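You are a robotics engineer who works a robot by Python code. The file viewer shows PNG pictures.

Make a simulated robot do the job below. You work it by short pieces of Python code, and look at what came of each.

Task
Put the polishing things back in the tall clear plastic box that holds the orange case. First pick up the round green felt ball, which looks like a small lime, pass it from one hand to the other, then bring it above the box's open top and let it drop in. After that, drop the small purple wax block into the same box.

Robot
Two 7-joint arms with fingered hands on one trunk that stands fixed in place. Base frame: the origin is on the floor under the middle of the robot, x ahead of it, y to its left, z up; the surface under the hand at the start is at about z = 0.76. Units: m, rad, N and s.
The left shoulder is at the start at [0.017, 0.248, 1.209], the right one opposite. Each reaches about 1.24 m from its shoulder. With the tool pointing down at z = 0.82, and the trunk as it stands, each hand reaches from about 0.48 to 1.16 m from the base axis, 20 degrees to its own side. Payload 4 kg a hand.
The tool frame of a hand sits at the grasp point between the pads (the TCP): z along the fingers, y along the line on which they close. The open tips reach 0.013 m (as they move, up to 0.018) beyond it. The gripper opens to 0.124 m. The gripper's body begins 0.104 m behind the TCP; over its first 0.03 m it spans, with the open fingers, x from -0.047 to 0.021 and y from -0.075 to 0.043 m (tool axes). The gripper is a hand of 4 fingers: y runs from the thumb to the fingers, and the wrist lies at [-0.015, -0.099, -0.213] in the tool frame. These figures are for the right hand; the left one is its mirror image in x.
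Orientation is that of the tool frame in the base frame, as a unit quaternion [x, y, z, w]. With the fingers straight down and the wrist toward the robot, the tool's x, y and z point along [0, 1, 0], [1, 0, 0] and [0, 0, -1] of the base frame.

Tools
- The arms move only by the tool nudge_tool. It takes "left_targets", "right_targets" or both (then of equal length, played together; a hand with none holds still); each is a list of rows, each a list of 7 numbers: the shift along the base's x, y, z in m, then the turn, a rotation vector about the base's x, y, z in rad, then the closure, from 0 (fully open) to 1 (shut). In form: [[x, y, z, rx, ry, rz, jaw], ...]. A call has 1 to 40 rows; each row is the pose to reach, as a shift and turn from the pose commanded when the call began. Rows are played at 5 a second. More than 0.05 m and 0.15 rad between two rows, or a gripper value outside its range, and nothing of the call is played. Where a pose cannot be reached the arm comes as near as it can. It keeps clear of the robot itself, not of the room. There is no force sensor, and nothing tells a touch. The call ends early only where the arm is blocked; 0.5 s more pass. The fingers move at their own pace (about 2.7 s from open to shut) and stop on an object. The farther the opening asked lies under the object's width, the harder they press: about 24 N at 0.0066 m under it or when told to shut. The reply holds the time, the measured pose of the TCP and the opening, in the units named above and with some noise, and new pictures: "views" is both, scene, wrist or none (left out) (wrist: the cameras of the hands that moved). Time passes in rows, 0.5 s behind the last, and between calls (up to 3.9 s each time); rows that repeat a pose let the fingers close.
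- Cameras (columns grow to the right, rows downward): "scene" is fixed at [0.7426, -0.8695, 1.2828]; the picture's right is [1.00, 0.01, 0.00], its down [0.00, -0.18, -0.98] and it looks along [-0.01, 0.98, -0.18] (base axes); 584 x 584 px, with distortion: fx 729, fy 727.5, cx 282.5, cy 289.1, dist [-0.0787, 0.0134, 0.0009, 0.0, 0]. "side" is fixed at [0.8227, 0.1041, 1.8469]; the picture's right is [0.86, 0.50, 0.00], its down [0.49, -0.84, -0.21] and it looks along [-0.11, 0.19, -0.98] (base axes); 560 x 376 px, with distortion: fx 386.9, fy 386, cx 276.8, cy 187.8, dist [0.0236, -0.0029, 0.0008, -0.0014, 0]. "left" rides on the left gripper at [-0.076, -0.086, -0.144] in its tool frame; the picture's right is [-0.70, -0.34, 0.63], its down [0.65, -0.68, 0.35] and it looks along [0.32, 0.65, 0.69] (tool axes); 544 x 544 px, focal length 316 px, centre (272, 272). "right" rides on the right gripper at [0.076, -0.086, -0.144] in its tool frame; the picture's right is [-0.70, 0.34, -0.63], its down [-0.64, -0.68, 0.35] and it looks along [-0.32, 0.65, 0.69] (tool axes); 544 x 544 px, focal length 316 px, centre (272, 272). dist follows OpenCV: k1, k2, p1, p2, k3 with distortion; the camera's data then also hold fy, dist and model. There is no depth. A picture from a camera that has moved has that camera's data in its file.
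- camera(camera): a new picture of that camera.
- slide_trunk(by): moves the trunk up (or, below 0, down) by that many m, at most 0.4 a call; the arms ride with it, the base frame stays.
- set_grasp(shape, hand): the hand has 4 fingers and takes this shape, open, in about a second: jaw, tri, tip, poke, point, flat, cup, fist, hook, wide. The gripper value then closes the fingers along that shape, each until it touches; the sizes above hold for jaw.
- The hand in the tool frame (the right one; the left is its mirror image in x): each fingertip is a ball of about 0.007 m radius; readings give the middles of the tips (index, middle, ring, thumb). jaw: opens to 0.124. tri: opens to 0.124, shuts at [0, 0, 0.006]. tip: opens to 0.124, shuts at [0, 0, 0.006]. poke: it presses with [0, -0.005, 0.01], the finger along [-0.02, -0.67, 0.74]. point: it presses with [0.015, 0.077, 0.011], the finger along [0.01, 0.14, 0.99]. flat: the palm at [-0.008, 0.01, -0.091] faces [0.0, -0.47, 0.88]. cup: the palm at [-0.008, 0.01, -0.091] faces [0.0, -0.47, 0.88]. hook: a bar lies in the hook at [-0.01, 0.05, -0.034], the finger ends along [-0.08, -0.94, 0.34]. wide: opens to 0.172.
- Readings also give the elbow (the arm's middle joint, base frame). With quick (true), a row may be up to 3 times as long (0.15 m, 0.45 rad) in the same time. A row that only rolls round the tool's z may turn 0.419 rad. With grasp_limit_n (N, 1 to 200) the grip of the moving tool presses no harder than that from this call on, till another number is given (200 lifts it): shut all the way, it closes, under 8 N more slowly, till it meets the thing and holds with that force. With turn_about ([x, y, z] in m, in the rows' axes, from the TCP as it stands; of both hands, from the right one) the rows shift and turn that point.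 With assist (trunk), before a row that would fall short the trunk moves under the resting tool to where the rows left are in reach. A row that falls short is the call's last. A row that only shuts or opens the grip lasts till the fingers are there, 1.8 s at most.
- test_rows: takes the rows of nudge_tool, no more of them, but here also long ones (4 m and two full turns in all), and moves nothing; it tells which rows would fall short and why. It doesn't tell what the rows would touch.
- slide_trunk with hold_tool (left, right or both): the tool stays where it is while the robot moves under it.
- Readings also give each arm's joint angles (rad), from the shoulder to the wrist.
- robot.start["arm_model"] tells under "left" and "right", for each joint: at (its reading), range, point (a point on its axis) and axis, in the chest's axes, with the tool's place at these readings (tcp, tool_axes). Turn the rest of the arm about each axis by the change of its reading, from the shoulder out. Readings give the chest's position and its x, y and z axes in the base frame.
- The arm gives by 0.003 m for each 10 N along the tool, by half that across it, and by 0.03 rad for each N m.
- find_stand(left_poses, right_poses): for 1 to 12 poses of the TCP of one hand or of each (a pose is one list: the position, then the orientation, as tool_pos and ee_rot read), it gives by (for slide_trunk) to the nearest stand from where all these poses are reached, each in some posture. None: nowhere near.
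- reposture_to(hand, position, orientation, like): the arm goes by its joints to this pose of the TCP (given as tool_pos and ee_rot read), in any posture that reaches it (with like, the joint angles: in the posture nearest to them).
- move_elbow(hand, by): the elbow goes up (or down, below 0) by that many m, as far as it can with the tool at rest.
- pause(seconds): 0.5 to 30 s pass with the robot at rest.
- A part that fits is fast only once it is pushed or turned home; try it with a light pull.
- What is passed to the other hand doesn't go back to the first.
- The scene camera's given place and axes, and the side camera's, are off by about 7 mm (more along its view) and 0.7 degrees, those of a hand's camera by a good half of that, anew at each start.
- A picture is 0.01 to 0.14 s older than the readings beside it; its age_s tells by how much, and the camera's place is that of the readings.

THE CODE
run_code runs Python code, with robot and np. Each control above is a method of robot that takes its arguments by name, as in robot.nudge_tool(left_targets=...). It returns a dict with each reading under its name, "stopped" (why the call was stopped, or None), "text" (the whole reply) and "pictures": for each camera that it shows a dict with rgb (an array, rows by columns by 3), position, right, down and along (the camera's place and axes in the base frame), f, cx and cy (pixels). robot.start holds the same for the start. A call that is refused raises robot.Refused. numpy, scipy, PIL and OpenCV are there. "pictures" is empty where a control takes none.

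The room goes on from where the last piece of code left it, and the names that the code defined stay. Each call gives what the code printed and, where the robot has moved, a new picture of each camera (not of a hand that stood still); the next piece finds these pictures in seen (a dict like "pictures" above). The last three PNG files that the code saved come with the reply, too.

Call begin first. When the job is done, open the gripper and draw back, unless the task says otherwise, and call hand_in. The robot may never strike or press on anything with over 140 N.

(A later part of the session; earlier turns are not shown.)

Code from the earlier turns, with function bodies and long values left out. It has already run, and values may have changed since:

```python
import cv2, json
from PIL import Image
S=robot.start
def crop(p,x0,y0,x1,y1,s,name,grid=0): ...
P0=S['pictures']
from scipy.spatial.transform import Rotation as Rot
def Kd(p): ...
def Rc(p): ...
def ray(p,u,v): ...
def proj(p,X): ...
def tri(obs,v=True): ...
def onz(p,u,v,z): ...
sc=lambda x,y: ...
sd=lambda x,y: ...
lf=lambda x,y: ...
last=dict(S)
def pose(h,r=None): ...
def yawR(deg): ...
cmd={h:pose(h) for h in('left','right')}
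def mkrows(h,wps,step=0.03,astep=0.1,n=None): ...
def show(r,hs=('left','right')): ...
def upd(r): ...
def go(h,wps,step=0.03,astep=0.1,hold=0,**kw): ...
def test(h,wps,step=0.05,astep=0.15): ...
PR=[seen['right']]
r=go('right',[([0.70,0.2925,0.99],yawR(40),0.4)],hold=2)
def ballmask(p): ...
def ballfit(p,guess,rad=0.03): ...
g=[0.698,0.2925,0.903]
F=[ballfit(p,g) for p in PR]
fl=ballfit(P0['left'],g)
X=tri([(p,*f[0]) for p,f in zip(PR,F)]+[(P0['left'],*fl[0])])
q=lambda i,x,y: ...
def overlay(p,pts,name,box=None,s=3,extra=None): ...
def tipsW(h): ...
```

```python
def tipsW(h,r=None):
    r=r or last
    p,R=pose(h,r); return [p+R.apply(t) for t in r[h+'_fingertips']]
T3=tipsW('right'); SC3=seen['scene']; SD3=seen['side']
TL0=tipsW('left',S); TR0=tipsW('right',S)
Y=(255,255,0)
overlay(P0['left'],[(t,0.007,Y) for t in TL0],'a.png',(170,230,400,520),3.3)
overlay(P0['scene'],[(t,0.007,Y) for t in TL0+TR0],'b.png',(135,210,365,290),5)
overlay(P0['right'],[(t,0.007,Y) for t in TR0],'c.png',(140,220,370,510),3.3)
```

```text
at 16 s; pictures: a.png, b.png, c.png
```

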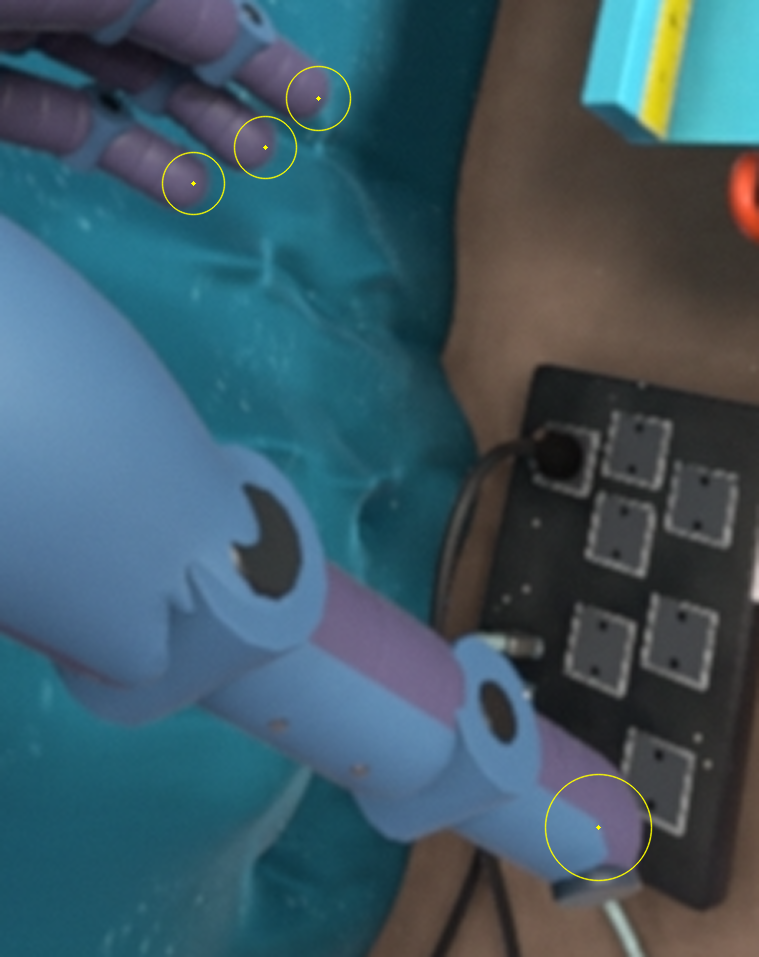

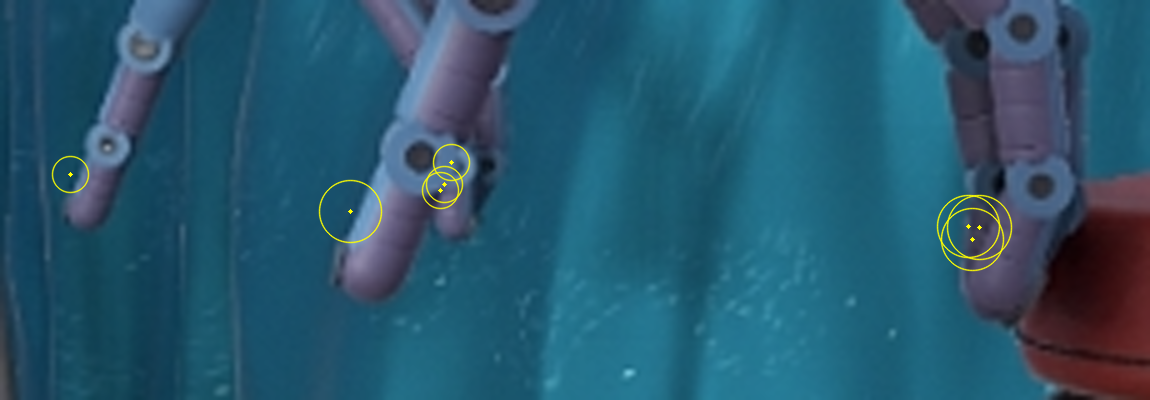

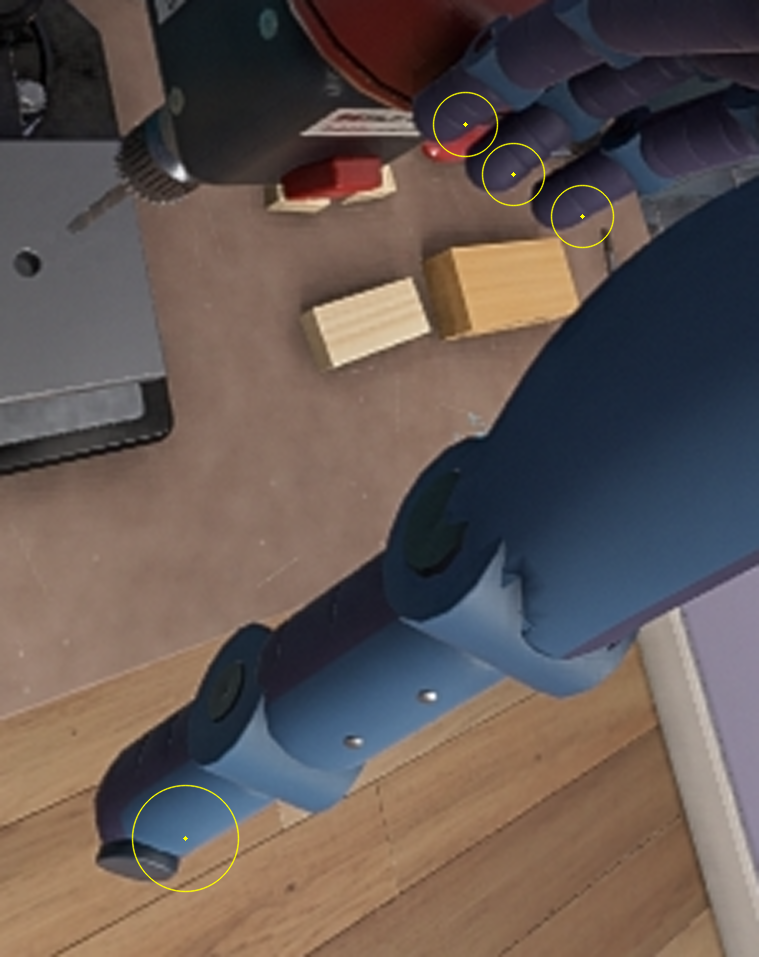

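```python
from scipy.optimize import least_squares
def z(box,s): return lambda x,y:(box[0]+(x+.5)/s-.5,box[1]+(y+.5)/s-.5)
anch=[]  # cam name, picture, X, uv, sigma
zz=z((170,230),3.3)
for t,uv in zip(TL0,[(299,88),(247,139),(178,179),(590,821)]): anch.append(('left',P0['left'],t,zz(*uv),1.8))
zz=z((140,220),3.3)
for t,uv in zip(TR0,[(445,108),(497,160),(562,199),(150,812)]): anch.append(('right',P0['right'],t,zz(*uv),1.8))
zz=z((130,230),4)
for t,uv in zip([T3[0],T3[1],T3[3]],[(527,186),(595,252),(315,728)]): anch.append(('right',PR[3],t,zz(*uv),1.8))
zz=z((135,210),5)
for t,uv in zip([TL0[3],TR0[3],TL0[0],TR0[1]],[(87,209),(372,270),(454,221),(998,290)]): anch.append(('scene',P0['scene'],t,zz(*uv),1.0))
zz=z((210,290),6)
for t,uv in zip(T3,[(431,320),(467,330),(345,115),(190,377)]): anch.append(('scene',SC3,t,zz(*uv),1.0))
Q=lambda i,x,y:('right',*q(i,x,y))
SCo=lambda x,y:('scene',*sc(x,y)); SDo=lambda x,y:('side',*sd(x,y)); LF=lambda x,y:('left',*lf(x,y))
SCb=lambda x,y:('scene',SC3,*zz(x,y))
pts={
'ball':[('right',p,*f[0]) for p,f in zip(PR,F)]+[('left',P0['left'],*fl[0]),SCb(314,605),SDo(360,318)],
'kerf':[Q(1,313,371),Q(2,292,415),Q(3,401,472),LF(378,660),SDo(517,316),SCb(603,598)],
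'rulerL':[Q(1,143,253),Q(2,90,263),Q(3,217,324),LF(322,951),SCb(316,508),SDo(463,137)],
'flat':[Q(1,238,443),Q(2,176,510),Q(3,328,592),LF(640,617)],
'blocktop':[Q(1,361,528),Q(2,329,620),SDo(398,458),LF(680,407),SCb(548,676)],
'fenceLback':[Q(1,174,199),Q(2,126,197),Q(3,261,265),SDo(494,107),LF(235,912),SCb(352,378)],
'fenceLfront':[Q(1,160,211),Q(2,103,208),Q(3,245,277),SDo(470,114),LF(272,908),SCb(320,386)],
'boxA':[SDo(797,407),LF(110,490),Q(1,478,322),Q(2,499,361)],
'boxB':[SDo(635,480),LF(325,400)],
'boxC':[SDo(703,628),LF(325,243)],
'screw1':[('side',P0['side'],235,364),('right',P0['right'],299,191)],
'screw2':[('side',P0['side'],308,344),('right',P0['right'],263,70)],
}
CN=['scene','side','left','right']
def corr(p,c):
    d=dict(p); R=Rc(p).T
    d['position']=np.asarray(p['position'])+R@c[:3]
    R2=R@Rot.from_rotvec(c[3:]).as_matrix(); d['right'],d['down'],d['along']=R2.T
    return d
def BA():
    global CAL,PT
    names=list(pts); x0=np.concatenate([np.zeros(24)]+[tri([o[1:] for o in pts[n]],False) for n in names])
    sig={'scene':[.005,.005,.01,.009,.009,.009],'side':[.005,.005,.01,.009,.009,.009],'left':[.003,.003,.005,.005,.005,.005],'right':[.003,.003,.005,.005,.005,.005]}
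    def res(x):
        C={n:x[6*i:6*i+6] for i,n in enumerate(CN)}; r=[C[n]/sig[n] for n in CN]
        for c,p,X,uv,s in anch: r.append((proj(corr(p,C[c]),X)[0]-uv)/s)
        for i,n in enumerate(names):
            for c,p,u,v in pts[n]: r.append((proj(corr(p,C[c]),x[24+3*i:27+3*i])[0]-[u,v])/(1.3 if c in('left','right') else .7))
        return np.concatenate(r)
    s=least_squares(res,x0,loss='soft_l1',x_scale=0.005)
    CAL={n:s.x[6*i:6*i+6] for i,n in enumerate(CN)}; PT={n:s.x[24+3*i:27+3*i] for i,n in enumerate(names)}
    cov=np.linalg.inv(s.jac.T@s.jac); sd_=np.sqrt(np.diag(cov))
    print('rms',np.sqrt(np.mean(s.fun**2)))
    for n in CN: print(n,CAL[n])
    for i,n in enumerate(names): print(n,PT[n],'+-',sd_[24+3*i:27+3*i],[tuple((proj(corr(p,CAL[c]),PT[n])[0]-[u,v]).round(1).tolist()) for c,p,u,v in pts[n]])
    print([tuple((proj(corr(p,CAL[c]),X)[0]-uv).round(1).tolist()) for c,p,X,uv,s_ in anch])
BA()
```

```text
rms 0.6598915218068871
scene [-0.0054 -0.0093 -0.0022  0.0027  0.0006 -0.0018]
side [ 0.0007 -0.0003 -0.0007  0.0017  0.0044  0.003 ]
left [ 0.0019  0.0017  0.0027 -0.0006  0.0029  0.0002]
right [ 0.0046  0.0022 -0.0024 -0.0024 -0.0007 -0.0069]
ball [0.6959 0.2954 0.9094] +- [0.001  0.0009 0.0014] [(-0.6, -1.8), (0.7, 0.5), (-2.1, 0.5), (0.6, -0.9), (-0.1, -0.5), (0.1, 0.2), (-0.2, 0.3)]
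kerf [0.7786 0.3511 0.8938] +- [0.0013 0.0012 0.0016] [(0.3, 1.3), (-1.4, -0.2), (1.1, -1.3), (0.7, -0.1), (-0.2, -0.3), (0.3, 0.1)]
rulerL [0.6919 0.4393 0.8943] +- [0.0011 0.0015 0.0017] [(0.9, 0.9), (-2.2, -0.9), (-0.3, 0.6), (0.1, -0.4), (0.3, -0.1), (0.7, -0.1)]
flat [0.6952 0.2966 0.926 ] +- [0.0023 0.001  0.0038] [(2.1, 1.2), (-3.2, 0.7), (-0.2, -1.4), (-1.2, -0.7)]
blocktop [0.7596 0.2315 0.9112] +- [0.0011 0.001  0.0014] [(0.7, 0.9), (-0.1, -0.1), (-0.3, -0.2), (-1.0, 0.1), (-0.1, 0.1)]
fenceLback [0.7034 0.4506 0.9326] +- [0.0012 0.0015 0.0016] [(0.4, 0.7), (-2.0, -0.4), (0.4, -1.0), (-0.1, 0.5), (0.2, -0.3), (0.5, 0.2)]
fenceLfront [0.6929 0.4405 0.9337] +- [0.001  0.0014 0.0016] [(0.7, 0.1), (-1.1, 0.1), (0.4, 0.6), (0.3, -0.1), (-0.1, 0.8), (0.0, -0.3)]
boxA [0.9561 0.3795 0.9169] +- [0.0026 0.0018 0.0029] [(-0.2, 0.2), (-0.0, 1.2), (1.4, -0.1), (-0.1, -0.1)]
boxB [0.8918 0.2909 0.9151] +- [0.0023 0.0016 0.0032] [(-0.1, 0.1), (-0.2, 0.1)]
boxC [0.9689 0.2343 0.9155] +- [0.0028 0.002  0.0036] [(0.5, -0.3), (1.5, -0.2)]
screw1 [ 0.8379 -0.0469  1.1919] +- [0.0029 0.0013 0.0024] [(-0.1, 0.1), (-0.2, -0.1)]
screw2 [0.923  0.0359 1.1914] +- [0.003  0.0012 0.002 ] [(0.0, -0.0), (0.1, 0.0)]
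[(2.2, 0.3), (1.6, -0.1), (0.6, -1.1), (-1.6, 1.3), (-0.0, 1.3), (-1.4, 0.5), (-0.3, 1.5), (0.4, -2.2), (0.5, 0.2), (1.0, 1.5), (3.0, -0.9), (-0.6, -0.2), (0.2, -1.6), (-0.2, 0.8), (-0.8, 0.5), (-0.9, -0.1), (-0.9, 0.3), (0.5, -0.5), (0.3, -0.3)]
at 16 s; pictures: none, as the robot has not moved
```

```python
def cam(n):
    r=robot.camera(camera=n); upd(r); return corr(r['pictures'][n],CAL[n])
def sync(h,n=3):
    ps=[];qs=[]
    for i in range(n):
        r=robot.pause(seconds=0.5); upd(r); p,R=pose(h); ps.append(p); qs.append(R.as_quat())
    cmd[h]=(np.mean(ps,0),Rot.from_quat(qs).mean()); print('sync',h,cmd[h][0],np.std(ps,0))
sync('right')
B=PT['ball']
r=go('right',[([B[0],B[1],0.96],yawR(40),0.48),([B[0],B[1],0.93],)],step=0.015,hold=1)
r=go('right',[([B[0],B[1],0.9135],)],step=0.008,hold=2)
pr=cam('right'); ps=cam('scene')
T=tipsW('right'); print(np.array(T))
overlay(pr,[(t,0.007,Y) for t in T]+[(B,0.0165,(255,0,0))],'a.png',(150,230,350,460),4)
overlay(ps,[(t,0.007,Y) for t in T]+[(B,0.0165,(255,0,0))],'b.png',(210,320,330,430),7)
```

```text
sync right [0.6977 0.2901 0.9897] [0. 0. 0.]
t 19.3 stopped None
right [0.6955 0.2954 0.9284] err [-0.0004 -0.     -0.0016] rot err [ 0.006  0.004 -0.001] w 0.065 elbow [0.5291, -0.2543, 1.1129] 
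  q [1.403, 0.079, -1.464, 1.536, -2.225, 1.178, -2.325] 
  tips [[0.009, 0.0392, 0.0047], [-0.0094, 0.0408, 0.0061], [-0.0246, -0.0094, -0.0665], [0.0007, -0.0405, 0.0058]]
t 20.3 stopped None
right [0.6971 0.297  0.916 ] err [0.0012 0.0016 0.0025] rot err [ 0.006  0.004 -0.001] w 0.0651 elbow [0.5252, -0.2516, 1.1045] 
  q [1.391, 0.079, -1.475, 1.527, -2.238, 1.161, -2.323] 
  tips [[0.009, 0.0392, 0.0047], [-0.0094, 0.0408, 0.0061], [-0.0246, -0.0094, -0.0665], [0.0007, -0.0405, 0.0058]]
[[0.7214 0.3291 0.9114]
 [0.7344 0.316  0.9099]
 [0.7059 0.2717 0.9823]
 [0.6656 0.2716 0.9102]]
at 20 s; pictures: scene, right, side, a.png, b.png
```

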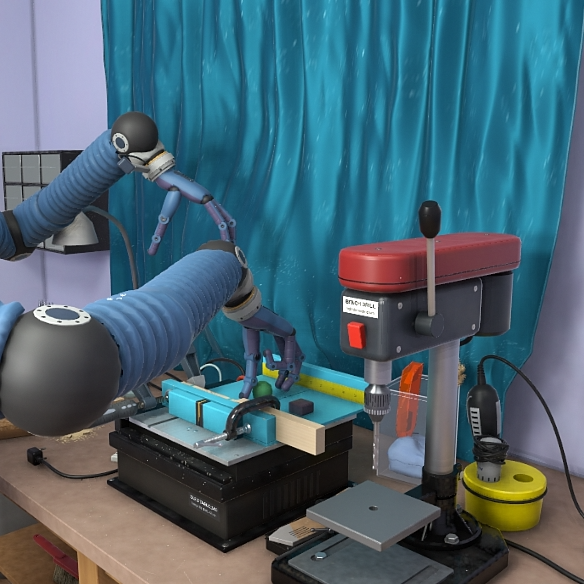

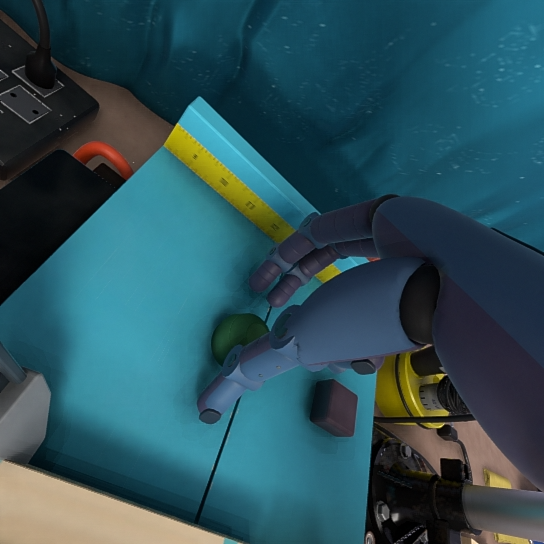

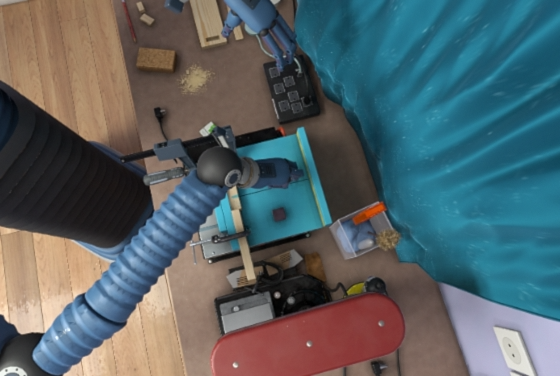

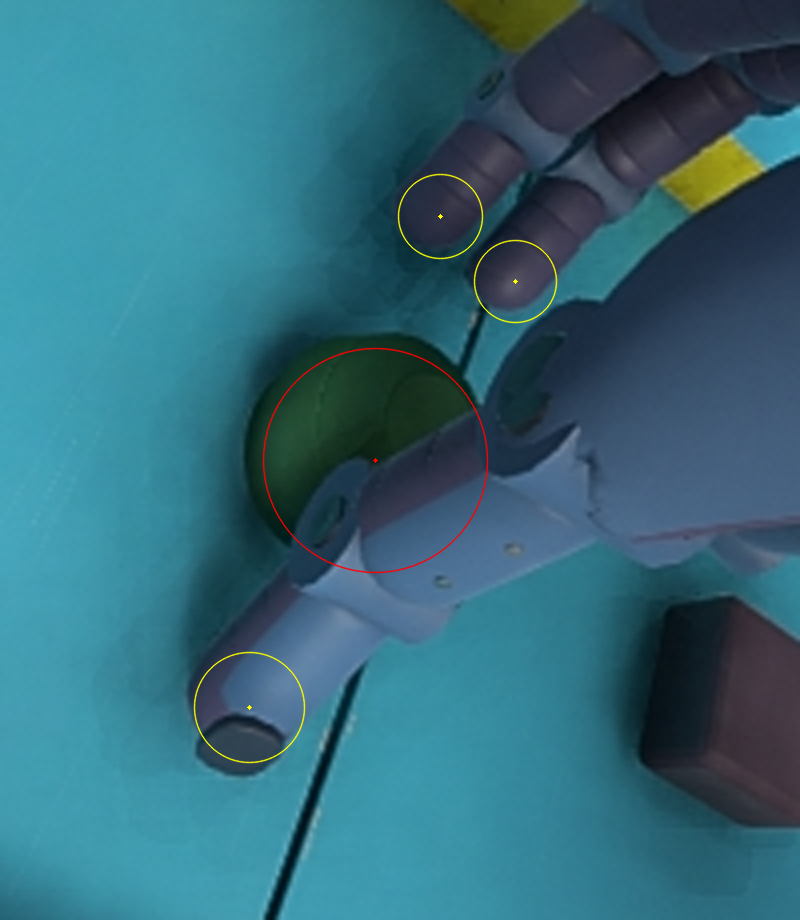

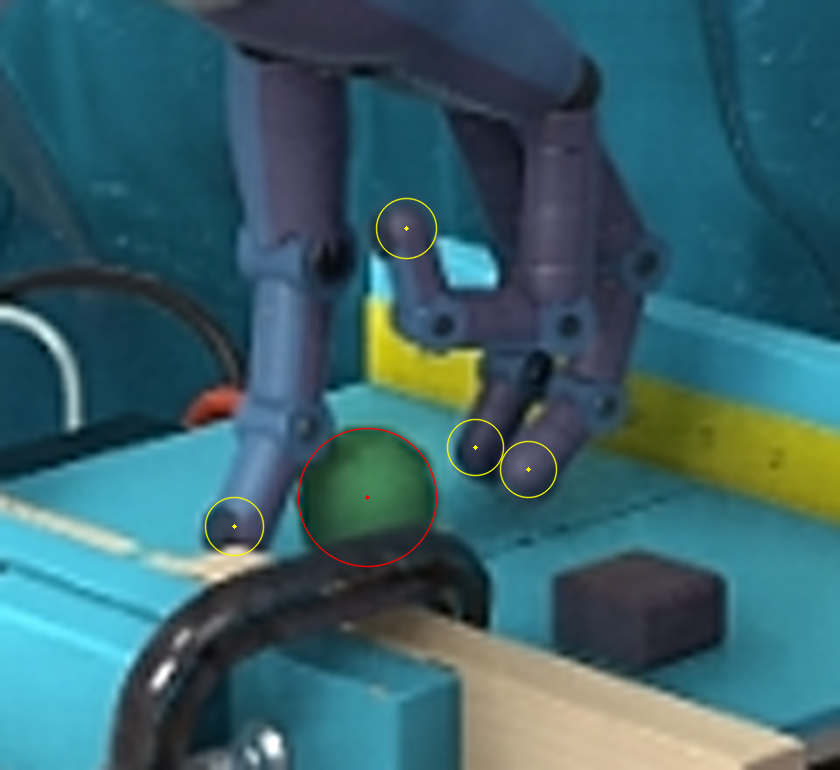

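```python
r=robot.set_grasp(shape='tri',hand='left');upd(r)
sync('left',1)
ims=[]
for j in (0.55,0.68,0.76):
    r=go('left',[(None,None,j)],hold=2)
    ps=cam('scene'); T=tipsW('left'); p,R=pose('left')
    overlay(ps,[(t,0.007,Y) for t in T]+[(p+R.apply([0,0,0.004]),0.0165,(255,0,0))],'t.png',(145,165,245,265),5)
    ims.append(np.array(Image.open('t.png')))
Image.fromarray(np.hstack(ims)).save('a.png')
import os; os.remove('t.png')
```

```text
sync left [0.5523 0.4778 1.1217] [0. 0. 0.]
t 24.1 stopped None
left [0.5523 0.4778 1.1218] err [0.     0.     0.0001] rot err [0. 0. 0.] w 0.0552 elbow [0.1114, 0.7527, 1.1253] 
  q [0.572, 1.344, -0.131, 2.218, 1.246, -1.522, 0.658] 
  tips [[-0.0083, 0.0345, 0.005], [0.0089, 0.0357, 0.0047], [0.0238, -0.0108, -0.0669], [0.0001, -0.0359, 0.0065]]
t 25.3 stopped None
left [0.5523 0.4778 1.1217] err [0. 0. 0.] rot err [0. 0. 0.] w 0.0403 elbow [0.1114, 0.7527, 1.1253] 
  q [0.572, 1.344, -0.131, 2.218, 1.246, -1.522, 0.658] 
  tips [[-0.0085, 0.0275, 0.0055], [0.0094, 0.0271, 0.0037], [0.0238, -0.0108, -0.0669], [-0.0003, -0.0283, 0.0074]]
t 26.7 stopped None
left [0.5523 0.4778 1.1217] err [0. 0. 0.] rot err [0. 0. 0.] w 0.0298 elbow [0.1114, 0.7527, 1.1253] 
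  q [0.572, 1.344, -0.131, 2.218, 1.246, -1.522, 0.658] 
  tips [[-0.0083, 0.0222, 0.005], [0.009, 0.0223, 0.0049], [0.0238, -0.0108, -0.0669], [-0.0003, -0.0231, 0.0071]]
at 27 s; pictures: scene, left, side, a.png
```

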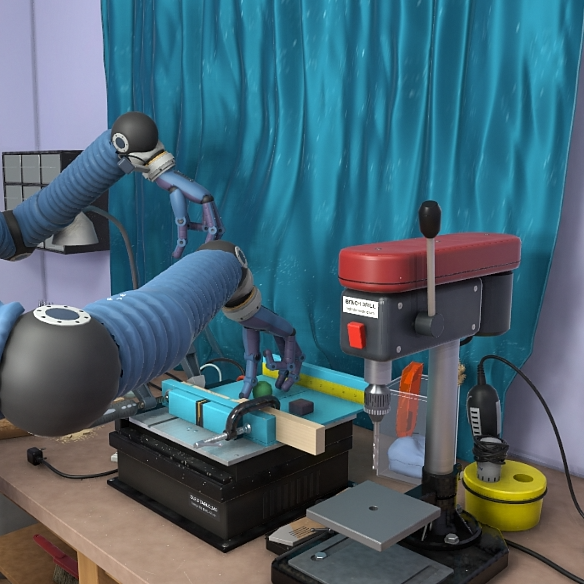

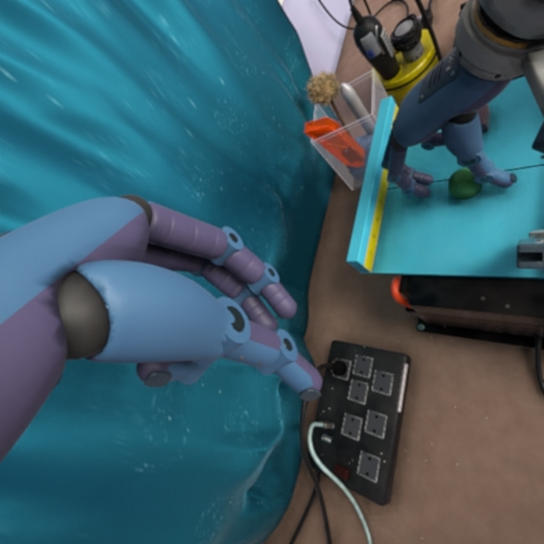

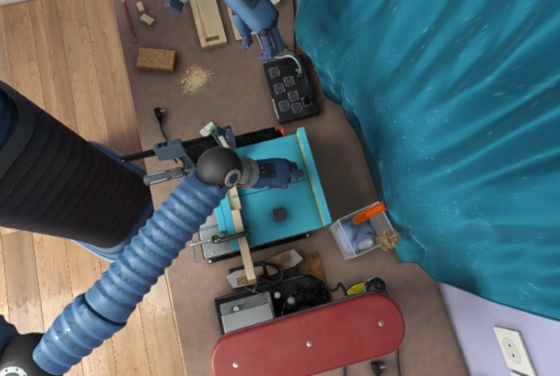

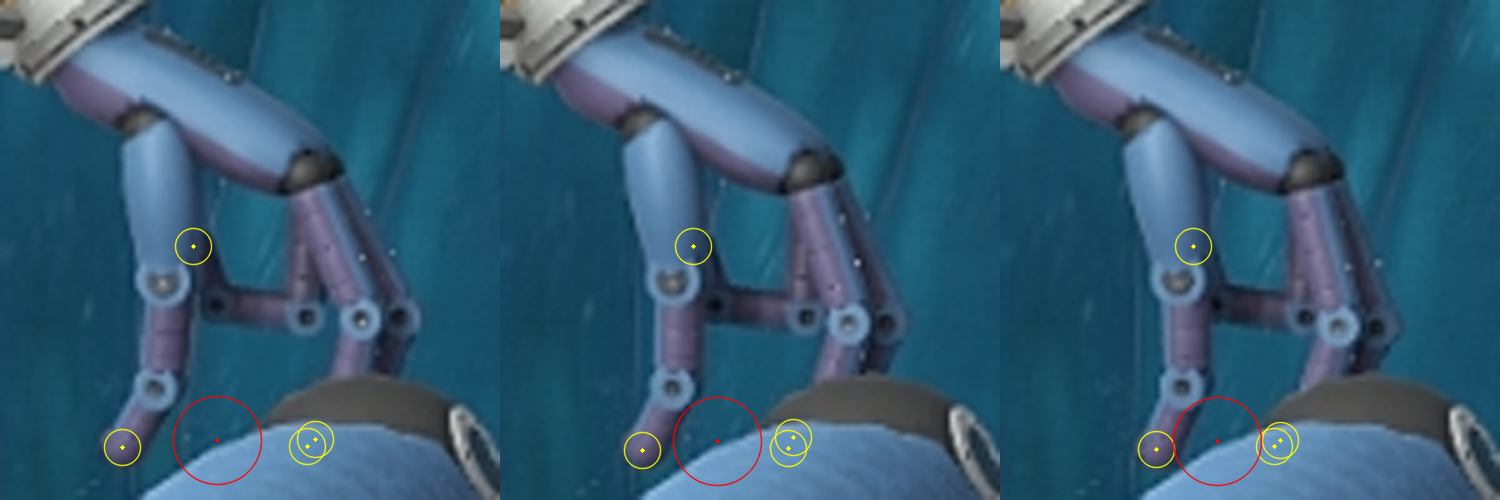

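```python
c=cmd['right'][0]
r=go('right',[(c+[-0.0012,-0.0016,-0.003],)],hold=2)
r=go('right',[(None,None,0.62)],hold=1,grasp_limit_n=8)
r=go('right',[(None,None,0.70)],hold=1)
r=go('right',[(None,None,1.0)],hold=4)
def look(h,B,names=('scene',),w=0.06,px=600):
    ims=[]
    for n in names:
        p=cam(n); uv=proj(p,B)[0]; d=(np.array(B)-p['position'])@p['along']; k=int(p['f']*w/d)
        H,W=p['rgb'].shape[:2]; k=min(k,H//2-1)
        x0=int(np.clip(uv[0]-k,0,W-2*k)); y0=int(np.clip(uv[1]-k,0,H-2*k))
        T=[(t,0.007,Y if hh=='right' else (255,0,255)) for hh in h for t in np.array(tipsW(hh))[[0,1,3]]]
        overlay(p,T+[(B,0.0165,(255,0,0))],'t.png',(x0,y0,x0+2*k,y0+2*k),px/(2*k))
        ims.append(cv2.resize(np.array(Image.open('t.png')),(px,px))); LP[n]=p
    os.remove('t.png'); Image.fromarray(np.hstack(ims)).save('look.png')
LP={}
look(['right'],B,('scene','right','left'),px=500)
```

```text
t 28.2 stopped None
right [0.6946 0.2946 0.9118] err [-0.0001  0.0008  0.0013] rot err [ 0.006  0.004 -0.001] w 0.0651 elbow [0.5285, -0.2547, 1.1048] 
  q [1.375, 0.082, -1.47, 1.539, -2.253, 1.168, -2.321] 
  tips [[0.009, 0.0392, 0.0047], [-0.0094, 0.0408, 0.0061], [-0.0246, -0.0094, -0.0665], [0.0007, -0.0405, 0.0058]]
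t 30.2 stopped None
right [0.6963 0.2956 0.9111] err [0.0016 0.0018 0.0006] rot err [ 0.006  0.004 -0.001] w 0.0473 elbow [0.5249, -0.2548, 1.1031] 
  q [1.375, 0.086, -1.47, 1.538, -2.251, 1.166, -2.323] 
  tips [[0.009, 0.0305, 0.0052], [-0.0088, 0.0303, 0.0053], [-0.0245, -0.01, -0.0654], [-0.0002, -0.0319, 0.0075]]
t 31.2 stopped None
right [0.6964 0.2957 0.9111] err [0.0017 0.0019 0.0006] rot err [ 0.006  0.004 -0.001] w 0.0381 elbow [0.5234, -0.258, 1.0992] 
  q [1.375, 0.084, -1.47, 1.538, -2.251, 1.166, -2.325] 
  tips [[0.0093, 0.0266, 0.0056], [-0.0096, 0.0251, 0.0052], [-0.0239, -0.0102, -0.067], [-0.0002, -0.0276, 0.0065]]
t 32.8 stopped None
right [0.6964 0.2957 0.9109] err [0.0017 0.0019 0.0004] rot err [ 0.006  0.004 -0.001] w 0.0311 elbow [0.5234, -0.258, 1.0992] 
  q [1.375, 0.084, -1.47, 1.538, -2.251, 1.166, -2.325] 
  tips [[0.0093, 0.0227, 0.0043], [-0.0096, 0.0214, 0.0039], [-0.0241, -0.0083, -0.0783], [0.001, -0.021, 0.0079]]
at 33 s; pictures: scene, right, side, look.png
```

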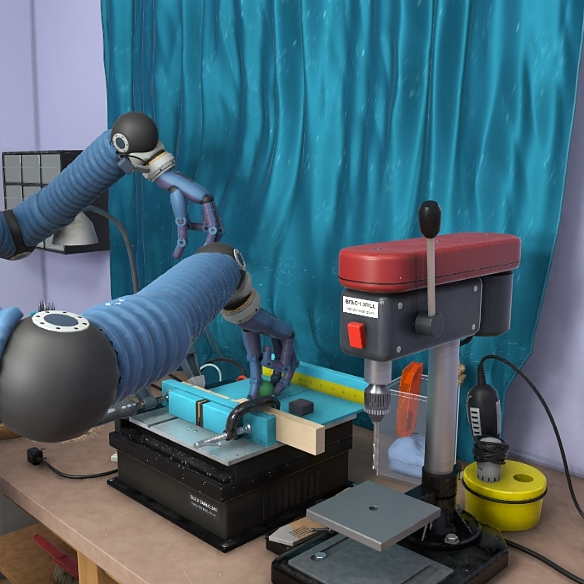

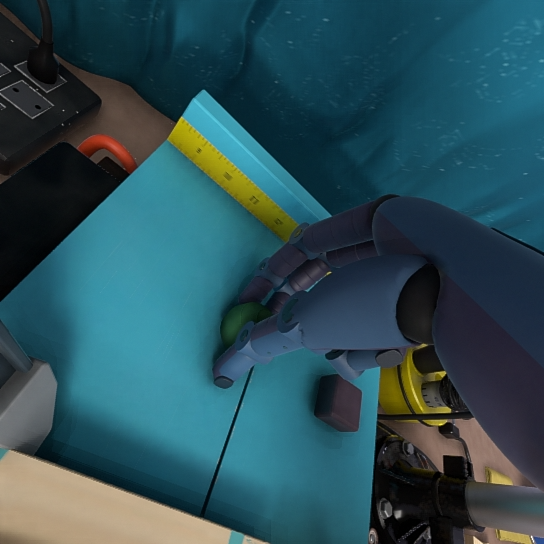

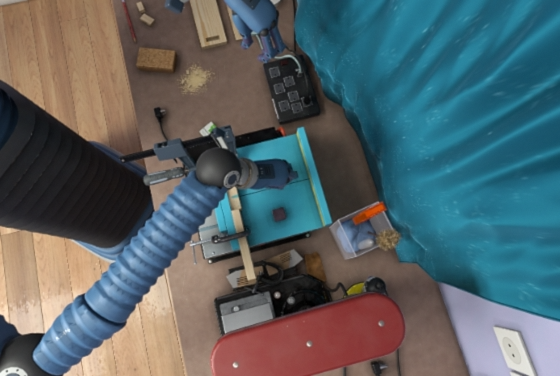

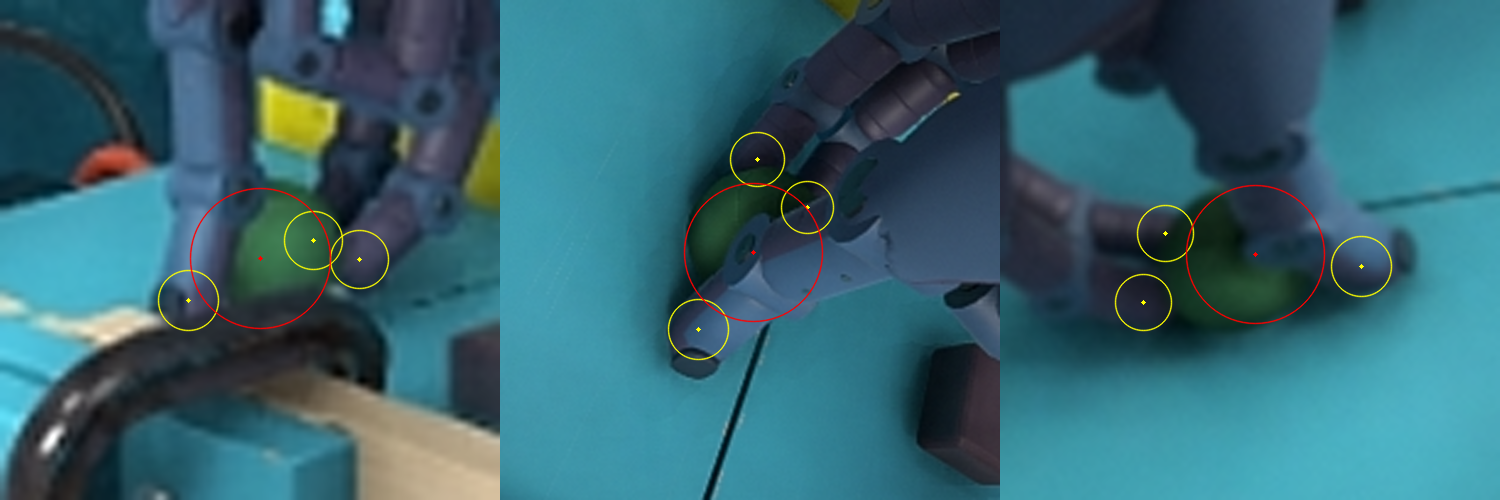

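```python
c=cmd['right'][0]
r=go('right',[(c+[0,0,0.012],)],step=0.004,hold=1)
r=go('right',[(c+[0,0,0.05],)],step=0.01,hold=2)
p,R=pose('right')
look(['right'],p+R.apply([0,0.002,0.002]),('scene','right','left'),px=500)
```

```text
t 34.1 stopped None
right [0.6964 0.2952 0.9213] err [ 0.0017  0.0014 -0.0012] rot err [ 0.006  0.004 -0.001] w 0.0279 elbow [0.5278, -0.256, 1.1126] 
  q [1.388, 0.086, -1.463, 1.541, -2.239, 1.175, -2.327] 
  tips [[0.008, 0.0219, 0.0053], [-0.0081, 0.0202, 0.0053], [-0.0236, -0.0062, -0.0792], [-0.0003, -0.0207, 0.0069]]
t 35.4 stopped None
right [0.6947 0.2952 0.9602] err [-0.      0.0014 -0.0003] rot err [ 0.006  0.004 -0.001] w 0.0279 elbow [0.528, -0.2565, 1.1303] 
  q [1.429, 0.082, -1.442, 1.552, -2.199, 1.206, -2.328] 
  tips [[0.008, 0.0219, 0.0053], [-0.0081, 0.0202, 0.0053], [-0.0236, -0.0062, -0.0792], [-0.0003, -0.0207, 0.0069]]
at 35 s; pictures: scene, right, side, look.png
```

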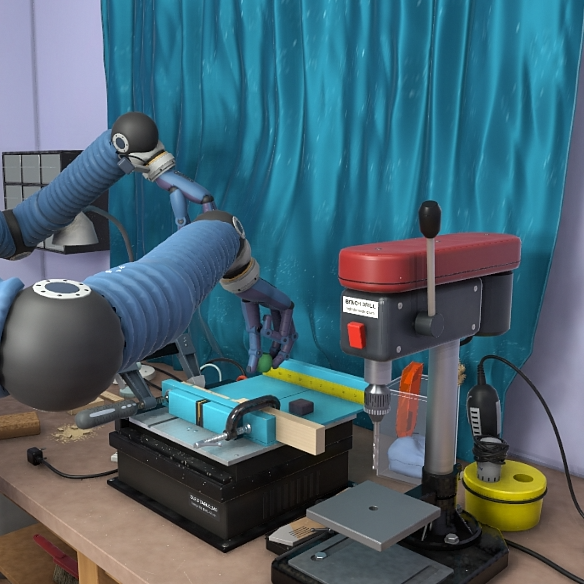

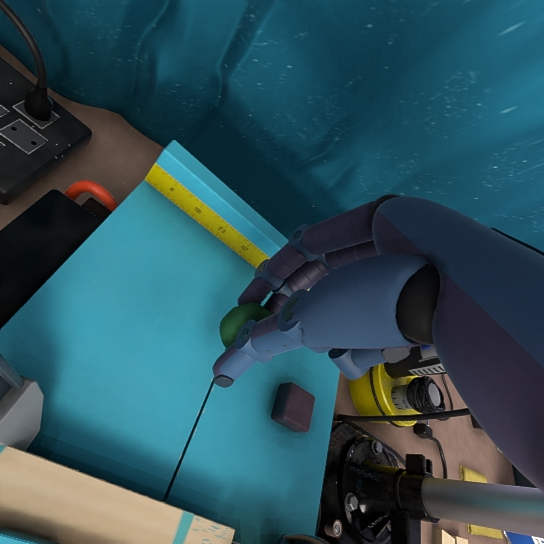

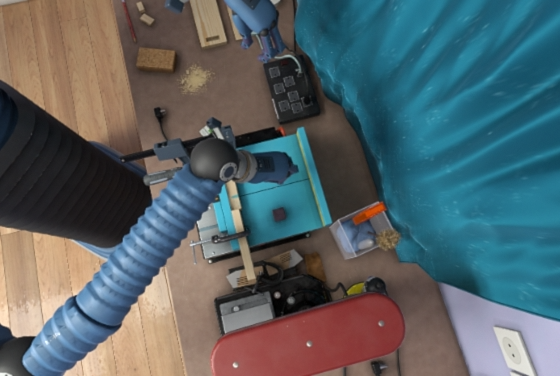

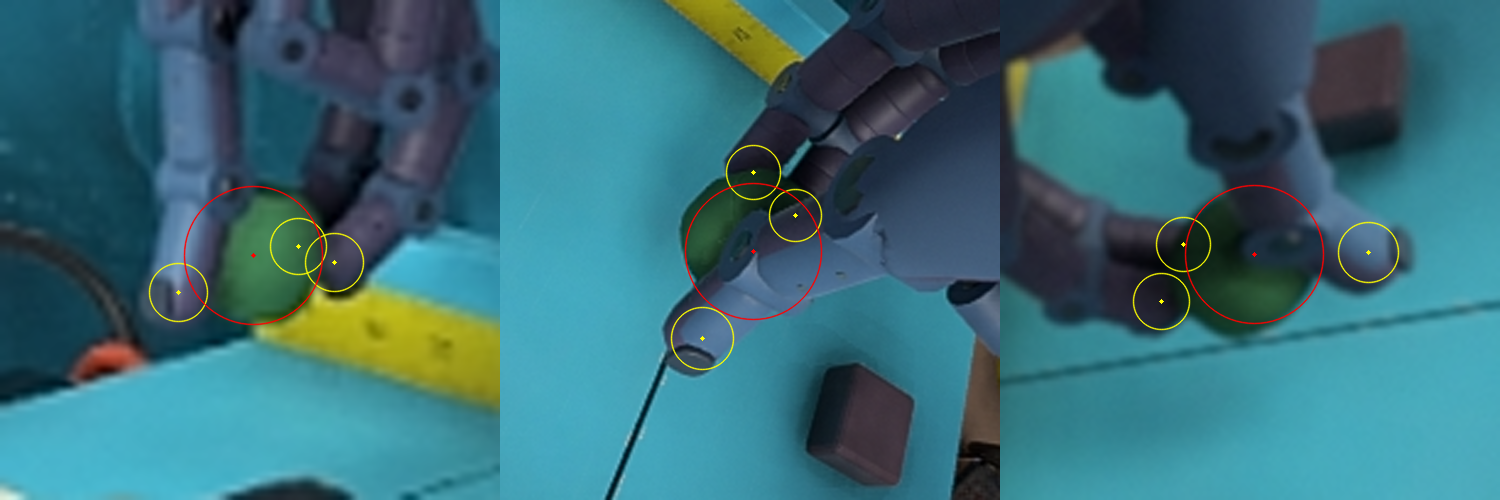

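```python
def handcaps(h,o):  # o: half distance of tips
    d=o-0.0225
    th=[(0,-o,.007),(0,-.0134-.75*d,-.0165),(0,-.0145-.4*d,-.055),(0,-.0275,-.115)]
    ix=[(.009,o,.005),(.01,.036+.85*d,-.013),(.01,.045+.65*d,-.039),(.01,.035,-.096)]
    mi=[(-.009,o,.005),(-.009,.043+.85*d,-.012),(-.009,.06+.65*d,-.039),(-.009,.04,-.096)]
    rg=[(-.025,-.01,-.067),(-.025,0,-.048),(-.025,.033,-.04),(-.025,.03,-.096)]
    P=[]
    for ch,rs in ((th,[.0075,.0095,.01,.014]),(ix,[.007,.008,.009,.01]),(mi,[.007,.008,.009,.01]),(rg,[.007,.008,.009,.01]),
                  ([(-.012,.03,-.1),(-.012,-.05,-.145),(-.015,-.099,-.213)],[.035,.045,.06]),([(.076,-.086,-.144),(.03,-.08,-.17)],[.03,.03])):
        for i in range(len(ch)-1):
            for t in np.linspace(0,1,8): P.append([*(np.array(ch[i])*(1-t)+np.array(ch[i+1])*t),rs[i]*(1-t)+rs[i+1]*t])
    P=np.array(P)
    if h=='left': P[:,0]*=-1
    return P
def place(P,p,R): return np.c_[p+R.apply(P[:,:3]),P[:,3]]
def clear(A,Bb): return (np.linalg.norm(A[:,None,:3]-Bb[None,:,:3],axis=2)-A[:,None,3]-Bb[None,:,3]).min()
def frame(h,beta,a):
    b=np.radians(beta);a=np.radians(a); s=1 if h=='right' else -1
    zv=np.array([0,s*np.cos(b),-np.sin(b)]); n=np.array([0,-s*np.sin(b),-np.cos(b)])
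    yv=np.cos(a)*np.array([1.,0,0])+np.sin(a)*n
    return Rot.from_matrix(np.array([np.cross(yv,zv),yv,zv]).T)
bt=np.array([0,0.003,0.002])
for bR,bL in((0,0),(15,15),(25,20),(30,30),(45,30)):
    out=[]
    for a,b in((0,80),(0,90),(0,100),(-10,90),(0,110),(-10,100)):
        RR=frame('right',bR,a);RL=frame('left',bL,b)
        m=min(clear(place(handcaps('right',oR),-RR.apply(bt),RR),place(handcaps('left',oL),-RL.apply(bt+[0,0,dz]),RL)) for oR,oL,dz in((.021,.021,0),(.021,.038,0),(.038,.021,0),(.021,.038,.01)))
        out.append(((a,b),round(m*1000,1)))
    print(bR,bL,out)
H=np.array([0.70,0.28,1.02])
RR=frame('right',25,-5);RL=frame('left',20,95)
r=test('right',[([0.695,0.29,1.03],),(H-RR.apply(bt),RR)])
pL=H-RL.apply(bt)
r=test('left',[(pL-RL.apply([0,0,0.16])+[-0.03,0,0.05],RL),(pL-RL.apply([0,0,0.1]),),(pL,),(pL-RL.apply([0,0,0.05]),),([0.8,0.32,1.08],yawR(0)),([0.93,0.29,1.0],),([0.93,0.29,0.95],)])
```

```text
0 0 [((0, 80), np.float64(-3.0)), ((0, 90), np.float64(0.1)), ((0, 100), np.float64(2.8)), ((-10, 90), np.float64(2.8)), ((0, 110), np.float64(-0.3)), ((-10, 100), np.float64(-0.3))]
15 15 [((0, 80), np.float64(-4.8)), ((0, 90), np.float64(-1.4)), ((0, 100), np.float64(1.9)), ((-10, 90), np.float64(1.7)), ((0, 110), np.float64(0.6)), ((-10, 100), np.float64(0.1))]
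25 20 [((0, 80), np.float64(-4.2)), ((0, 90), np.float64(-0.8)), ((0, 100), np.float64(2.4)), ((-10, 90), np.float64(1.7)), ((0, 110), np.float64(0.8)), ((-10, 100), np.float64(1.0))]
30 30 [((0, 80), np.float64(-3.4)), ((0, 90), np.float64(0.2)), ((0, 100), np.float64(3.2)), ((-10, 90), np.float64(1.4)), ((0, 110), np.float64(-0.1)), ((-10, 100), np.float64(0.8))]
45 30 [((0, 80), np.float64(-6.6)), ((0, 90), np.float64(-1.5)), ((0, 100), np.float64(2.6)), ((-10, 90), np.float64(-1.3)), ((0, 110), np.float64(-0.8)), ((-10, 100), np.float64(1.0))]
11 every row is in reach
right fingertips at the last pose, as now bent (base frame): [[0.719, 0.288, 1.028], [0.719, 0.281, 1.013], [0.694, 0.197, 1.032], [0.677, 0.285, 1.016]]
40 every row is in reach
left fingertips at the last pose, as now bent (base frame): [[0.952, 0.28, 0.947], [0.952, 0.297, 0.947], [0.919, 0.312, 1.019], [0.907, 0.288, 0.945]]
at 35 s; pictures: scene, side
```

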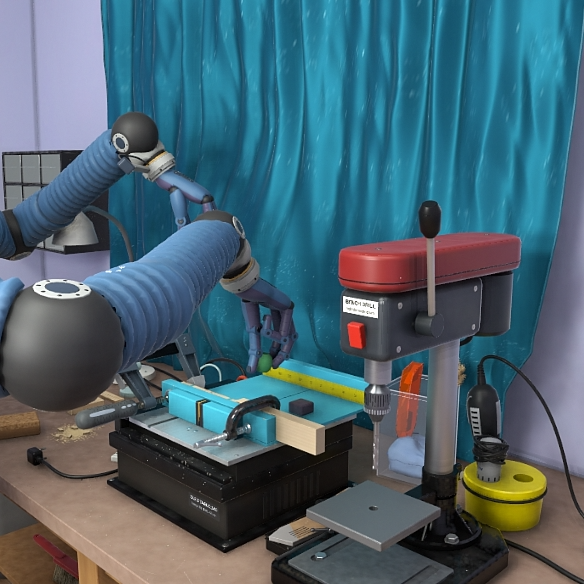

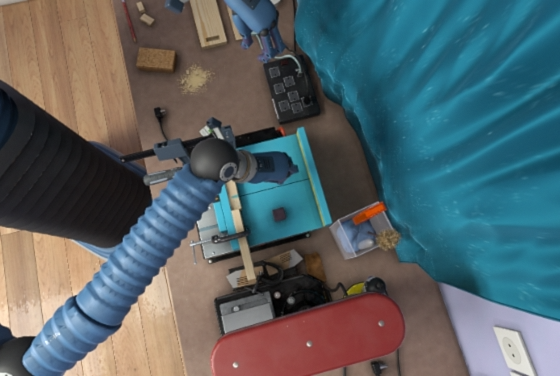

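```python
HC={(h,o):handcaps(h,o) for h in('left','right') for o in(.021,.033)}
def score(RR,RL):
    m=min(clear(place(HC['right',oR],-RR.apply(bt+[0,0,dR]),RR),place(HC['left',oL],-RL.apply(bt+[0,0,dz]),RL)) for oR,oL,dz,dR in((.021,.021,0,0),(.021,.033,0,0),(.033,.021,0,0),(.021,.033,.012,0),(.033,.021,0,.012),(.021,.033,.03,0),(.033,.021,0,.03)))
    A=place(HC['right',.021],-RR.apply(bt),RR);Bb=place(HC['left',.021],-RL.apply(bt),RL)
    return m,clear(A[-24:],Bb),clear(A,Bb[-24:])
I=Rot.identity(); res=[]
for th in (180,165,150,135,120,105,90):
    for az in (range(0,360,30) if th<180 else [0]):
        ax=np.array([-np.sin(np.radians(az)),np.cos(np.radians(az)),0])
        for roll in range(0,360,10):
            RLr=Rot.from_rotvec(ax*np.radians(th))*Rot.from_euler('z',roll,degrees=True)
            s=score(I,RLr); res.append((s[0],th,az,roll,s[1],s[2],RLr))
res.sort(key=lambda t:-t[0])
for t in res[:25]: print(round(t[0]*1000,1),t[1:4],round(t[4],3),round(t[5],3),'zL',t[6].apply([0,0,1]).round(2),'yL',t[6].apply([0,1,0]).round(2))
```

```text
4.3 (120, 60, 210) 0.049 0.044 zL [ 0.43  0.75 -0.5 ] yL [ 0.88 -0.22  0.43]
4.3 (120, 150, 210) 0.044 0.049 zL [-0.75  0.43 -0.5 ] yL [-0.62 -0.22  0.75]
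4.0 (135, 150, 200) 0.049 0.049 zL [-0.61  0.35 -0.71] yL [-0.79 -0.29  0.54]
3.8 (135, 30, 160) 0.045 0.054 zL [ 0.61  0.35 -0.71] yL [ 0.79 -0.29  0.54]
3.7 (105, 60, 200) 0.045 0.043 zL [ 0.48  0.84 -0.26] yL [ 0.75 -0.24  0.62]
3.7 (135, 60, 220) 0.052 0.048 zL [ 0.35  0.61 -0.71] yL [ 0.93 -0.26  0.24]
3.7 (135, 120, 140) 0.057 0.044 zL [-0.35  0.61 -0.71] yL [-0.93 -0.26  0.24]
3.5 (105, 60, 210) 0.048 0.042 zL [ 0.48  0.84 -0.26] yL [ 0.81 -0.32  0.48]
3.5 (105, 150, 210) 0.042 0.048 zL [-0.84  0.48 -0.26] yL [-0.44 -0.32  0.84]
3.3 (120, 150, 200) 0.046 0.048 zL [-0.75  0.43 -0.5 ] yL [-0.65 -0.37  0.66]
3.2 (120, 180, 260) 0.042 0.059 zL [-0.87  0.   -0.5 ] yL [-0.49 -0.17  0.85]
3.0 (135, 240, 190) 0.049 0.046 zL [-0.35 -0.61 -0.71] yL [ 0.83  0.15 -0.54]
2.9 (120, 60, 200) 0.046 0.045 zL [ 0.43  0.75 -0.5 ] yL [ 0.82 -0.1   0.56]
2.8 (135, 300, 170) 0.046 0.048 zL [ 0.35 -0.61 -0.71] yL [-0.83  0.15 -0.54]
2.8 (180, 0, 100) 0.058 0.06 zL [ 0.  0. -1.] yL [ 0.98 -0.17  0.  ]
2.8 (180, 0, 260) 0.06 0.058 zL [ 0.  0. -1.] yL [-0.98 -0.17 -0.  ]
2.7 (120, 60, 220) 0.051 0.044 zL [ 0.43  0.75 -0.5 ] yL [ 0.9  -0.32  0.3 ]
2.6 (105, 180, 260) 0.04 0.06 zL [-0.97  0.   -0.26] yL [-0.25 -0.17  0.95]
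2.5 (150, 240, 200) 0.054 0.049 zL [-0.25 -0.43 -0.87] yL [ 0.94  0.1  -0.32]
2.5 (105, 150, 220) 0.041 0.049 zL [-0.84  0.48 -0.26] yL [-0.38 -0.17  0.91]
2.4 (120, 0, 100) 0.04 0.056 zL [ 0.87  0.   -0.5 ] yL [ 0.49 -0.17  0.85]
2.4 (150, 30, 160) 0.049 0.057 zL [ 0.43  0.25 -0.87] yL [ 0.9  -0.22  0.38]
2.4 (150, 150, 200) 0.054 0.052 zL [-0.43  0.25 -0.87] yL [-0.9  -0.22  0.38]
2.4 (120, 120, 160) 0.051 0.042 zL [-0.43  0.75 -0.5 ] yL [-0.82 -0.1   0.56]
2.4 (135, 0, 100) 0.042 0.058 zL [ 0.71  0.   -0.71] yL [ 0.7  -0.17  0.7 ]
at 35 s; pictures: none, as the robot has not moved
```

```python
H=np.array([0.69,0.28,1.02])
RR=frame('right',30,0);RL=frame('left',30,100)
print(score(RR,RL))
r=go('right',[([0.695,0.29,1.02],),(H-RR.apply(bt),RR)],step=0.015,astep=0.06,hold=2)
p,R=pose('right')
look(['right'],p+R.apply(bt),('scene','right','left'),px=500)
```

```text
(np.float64(0.0032355356679548307), np.float64(0.042039985886667165), np.float64(0.05930115048644158))
t 40.9 stopped None
right [0.6886 0.2784 1.0203] err [ 0.0016  0.0001 -0.0007] rot err [-0.    -0.002  0.001] w 0.0278 elbow [0.4443, -0.3391, 0.928] 
  q [0.984, 0.236, -1.054, 1.84, -2.641, 0.958, -1.386] 
  tips [[0.0093, 0.022, 0.0054], [-0.0089, 0.0212, 0.0051], [-0.0236, -0.0062, -0.0792], [-0.0003, -0.0207, 0.0069]]
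at 41 s; pictures: scene, right, side, look.png
```

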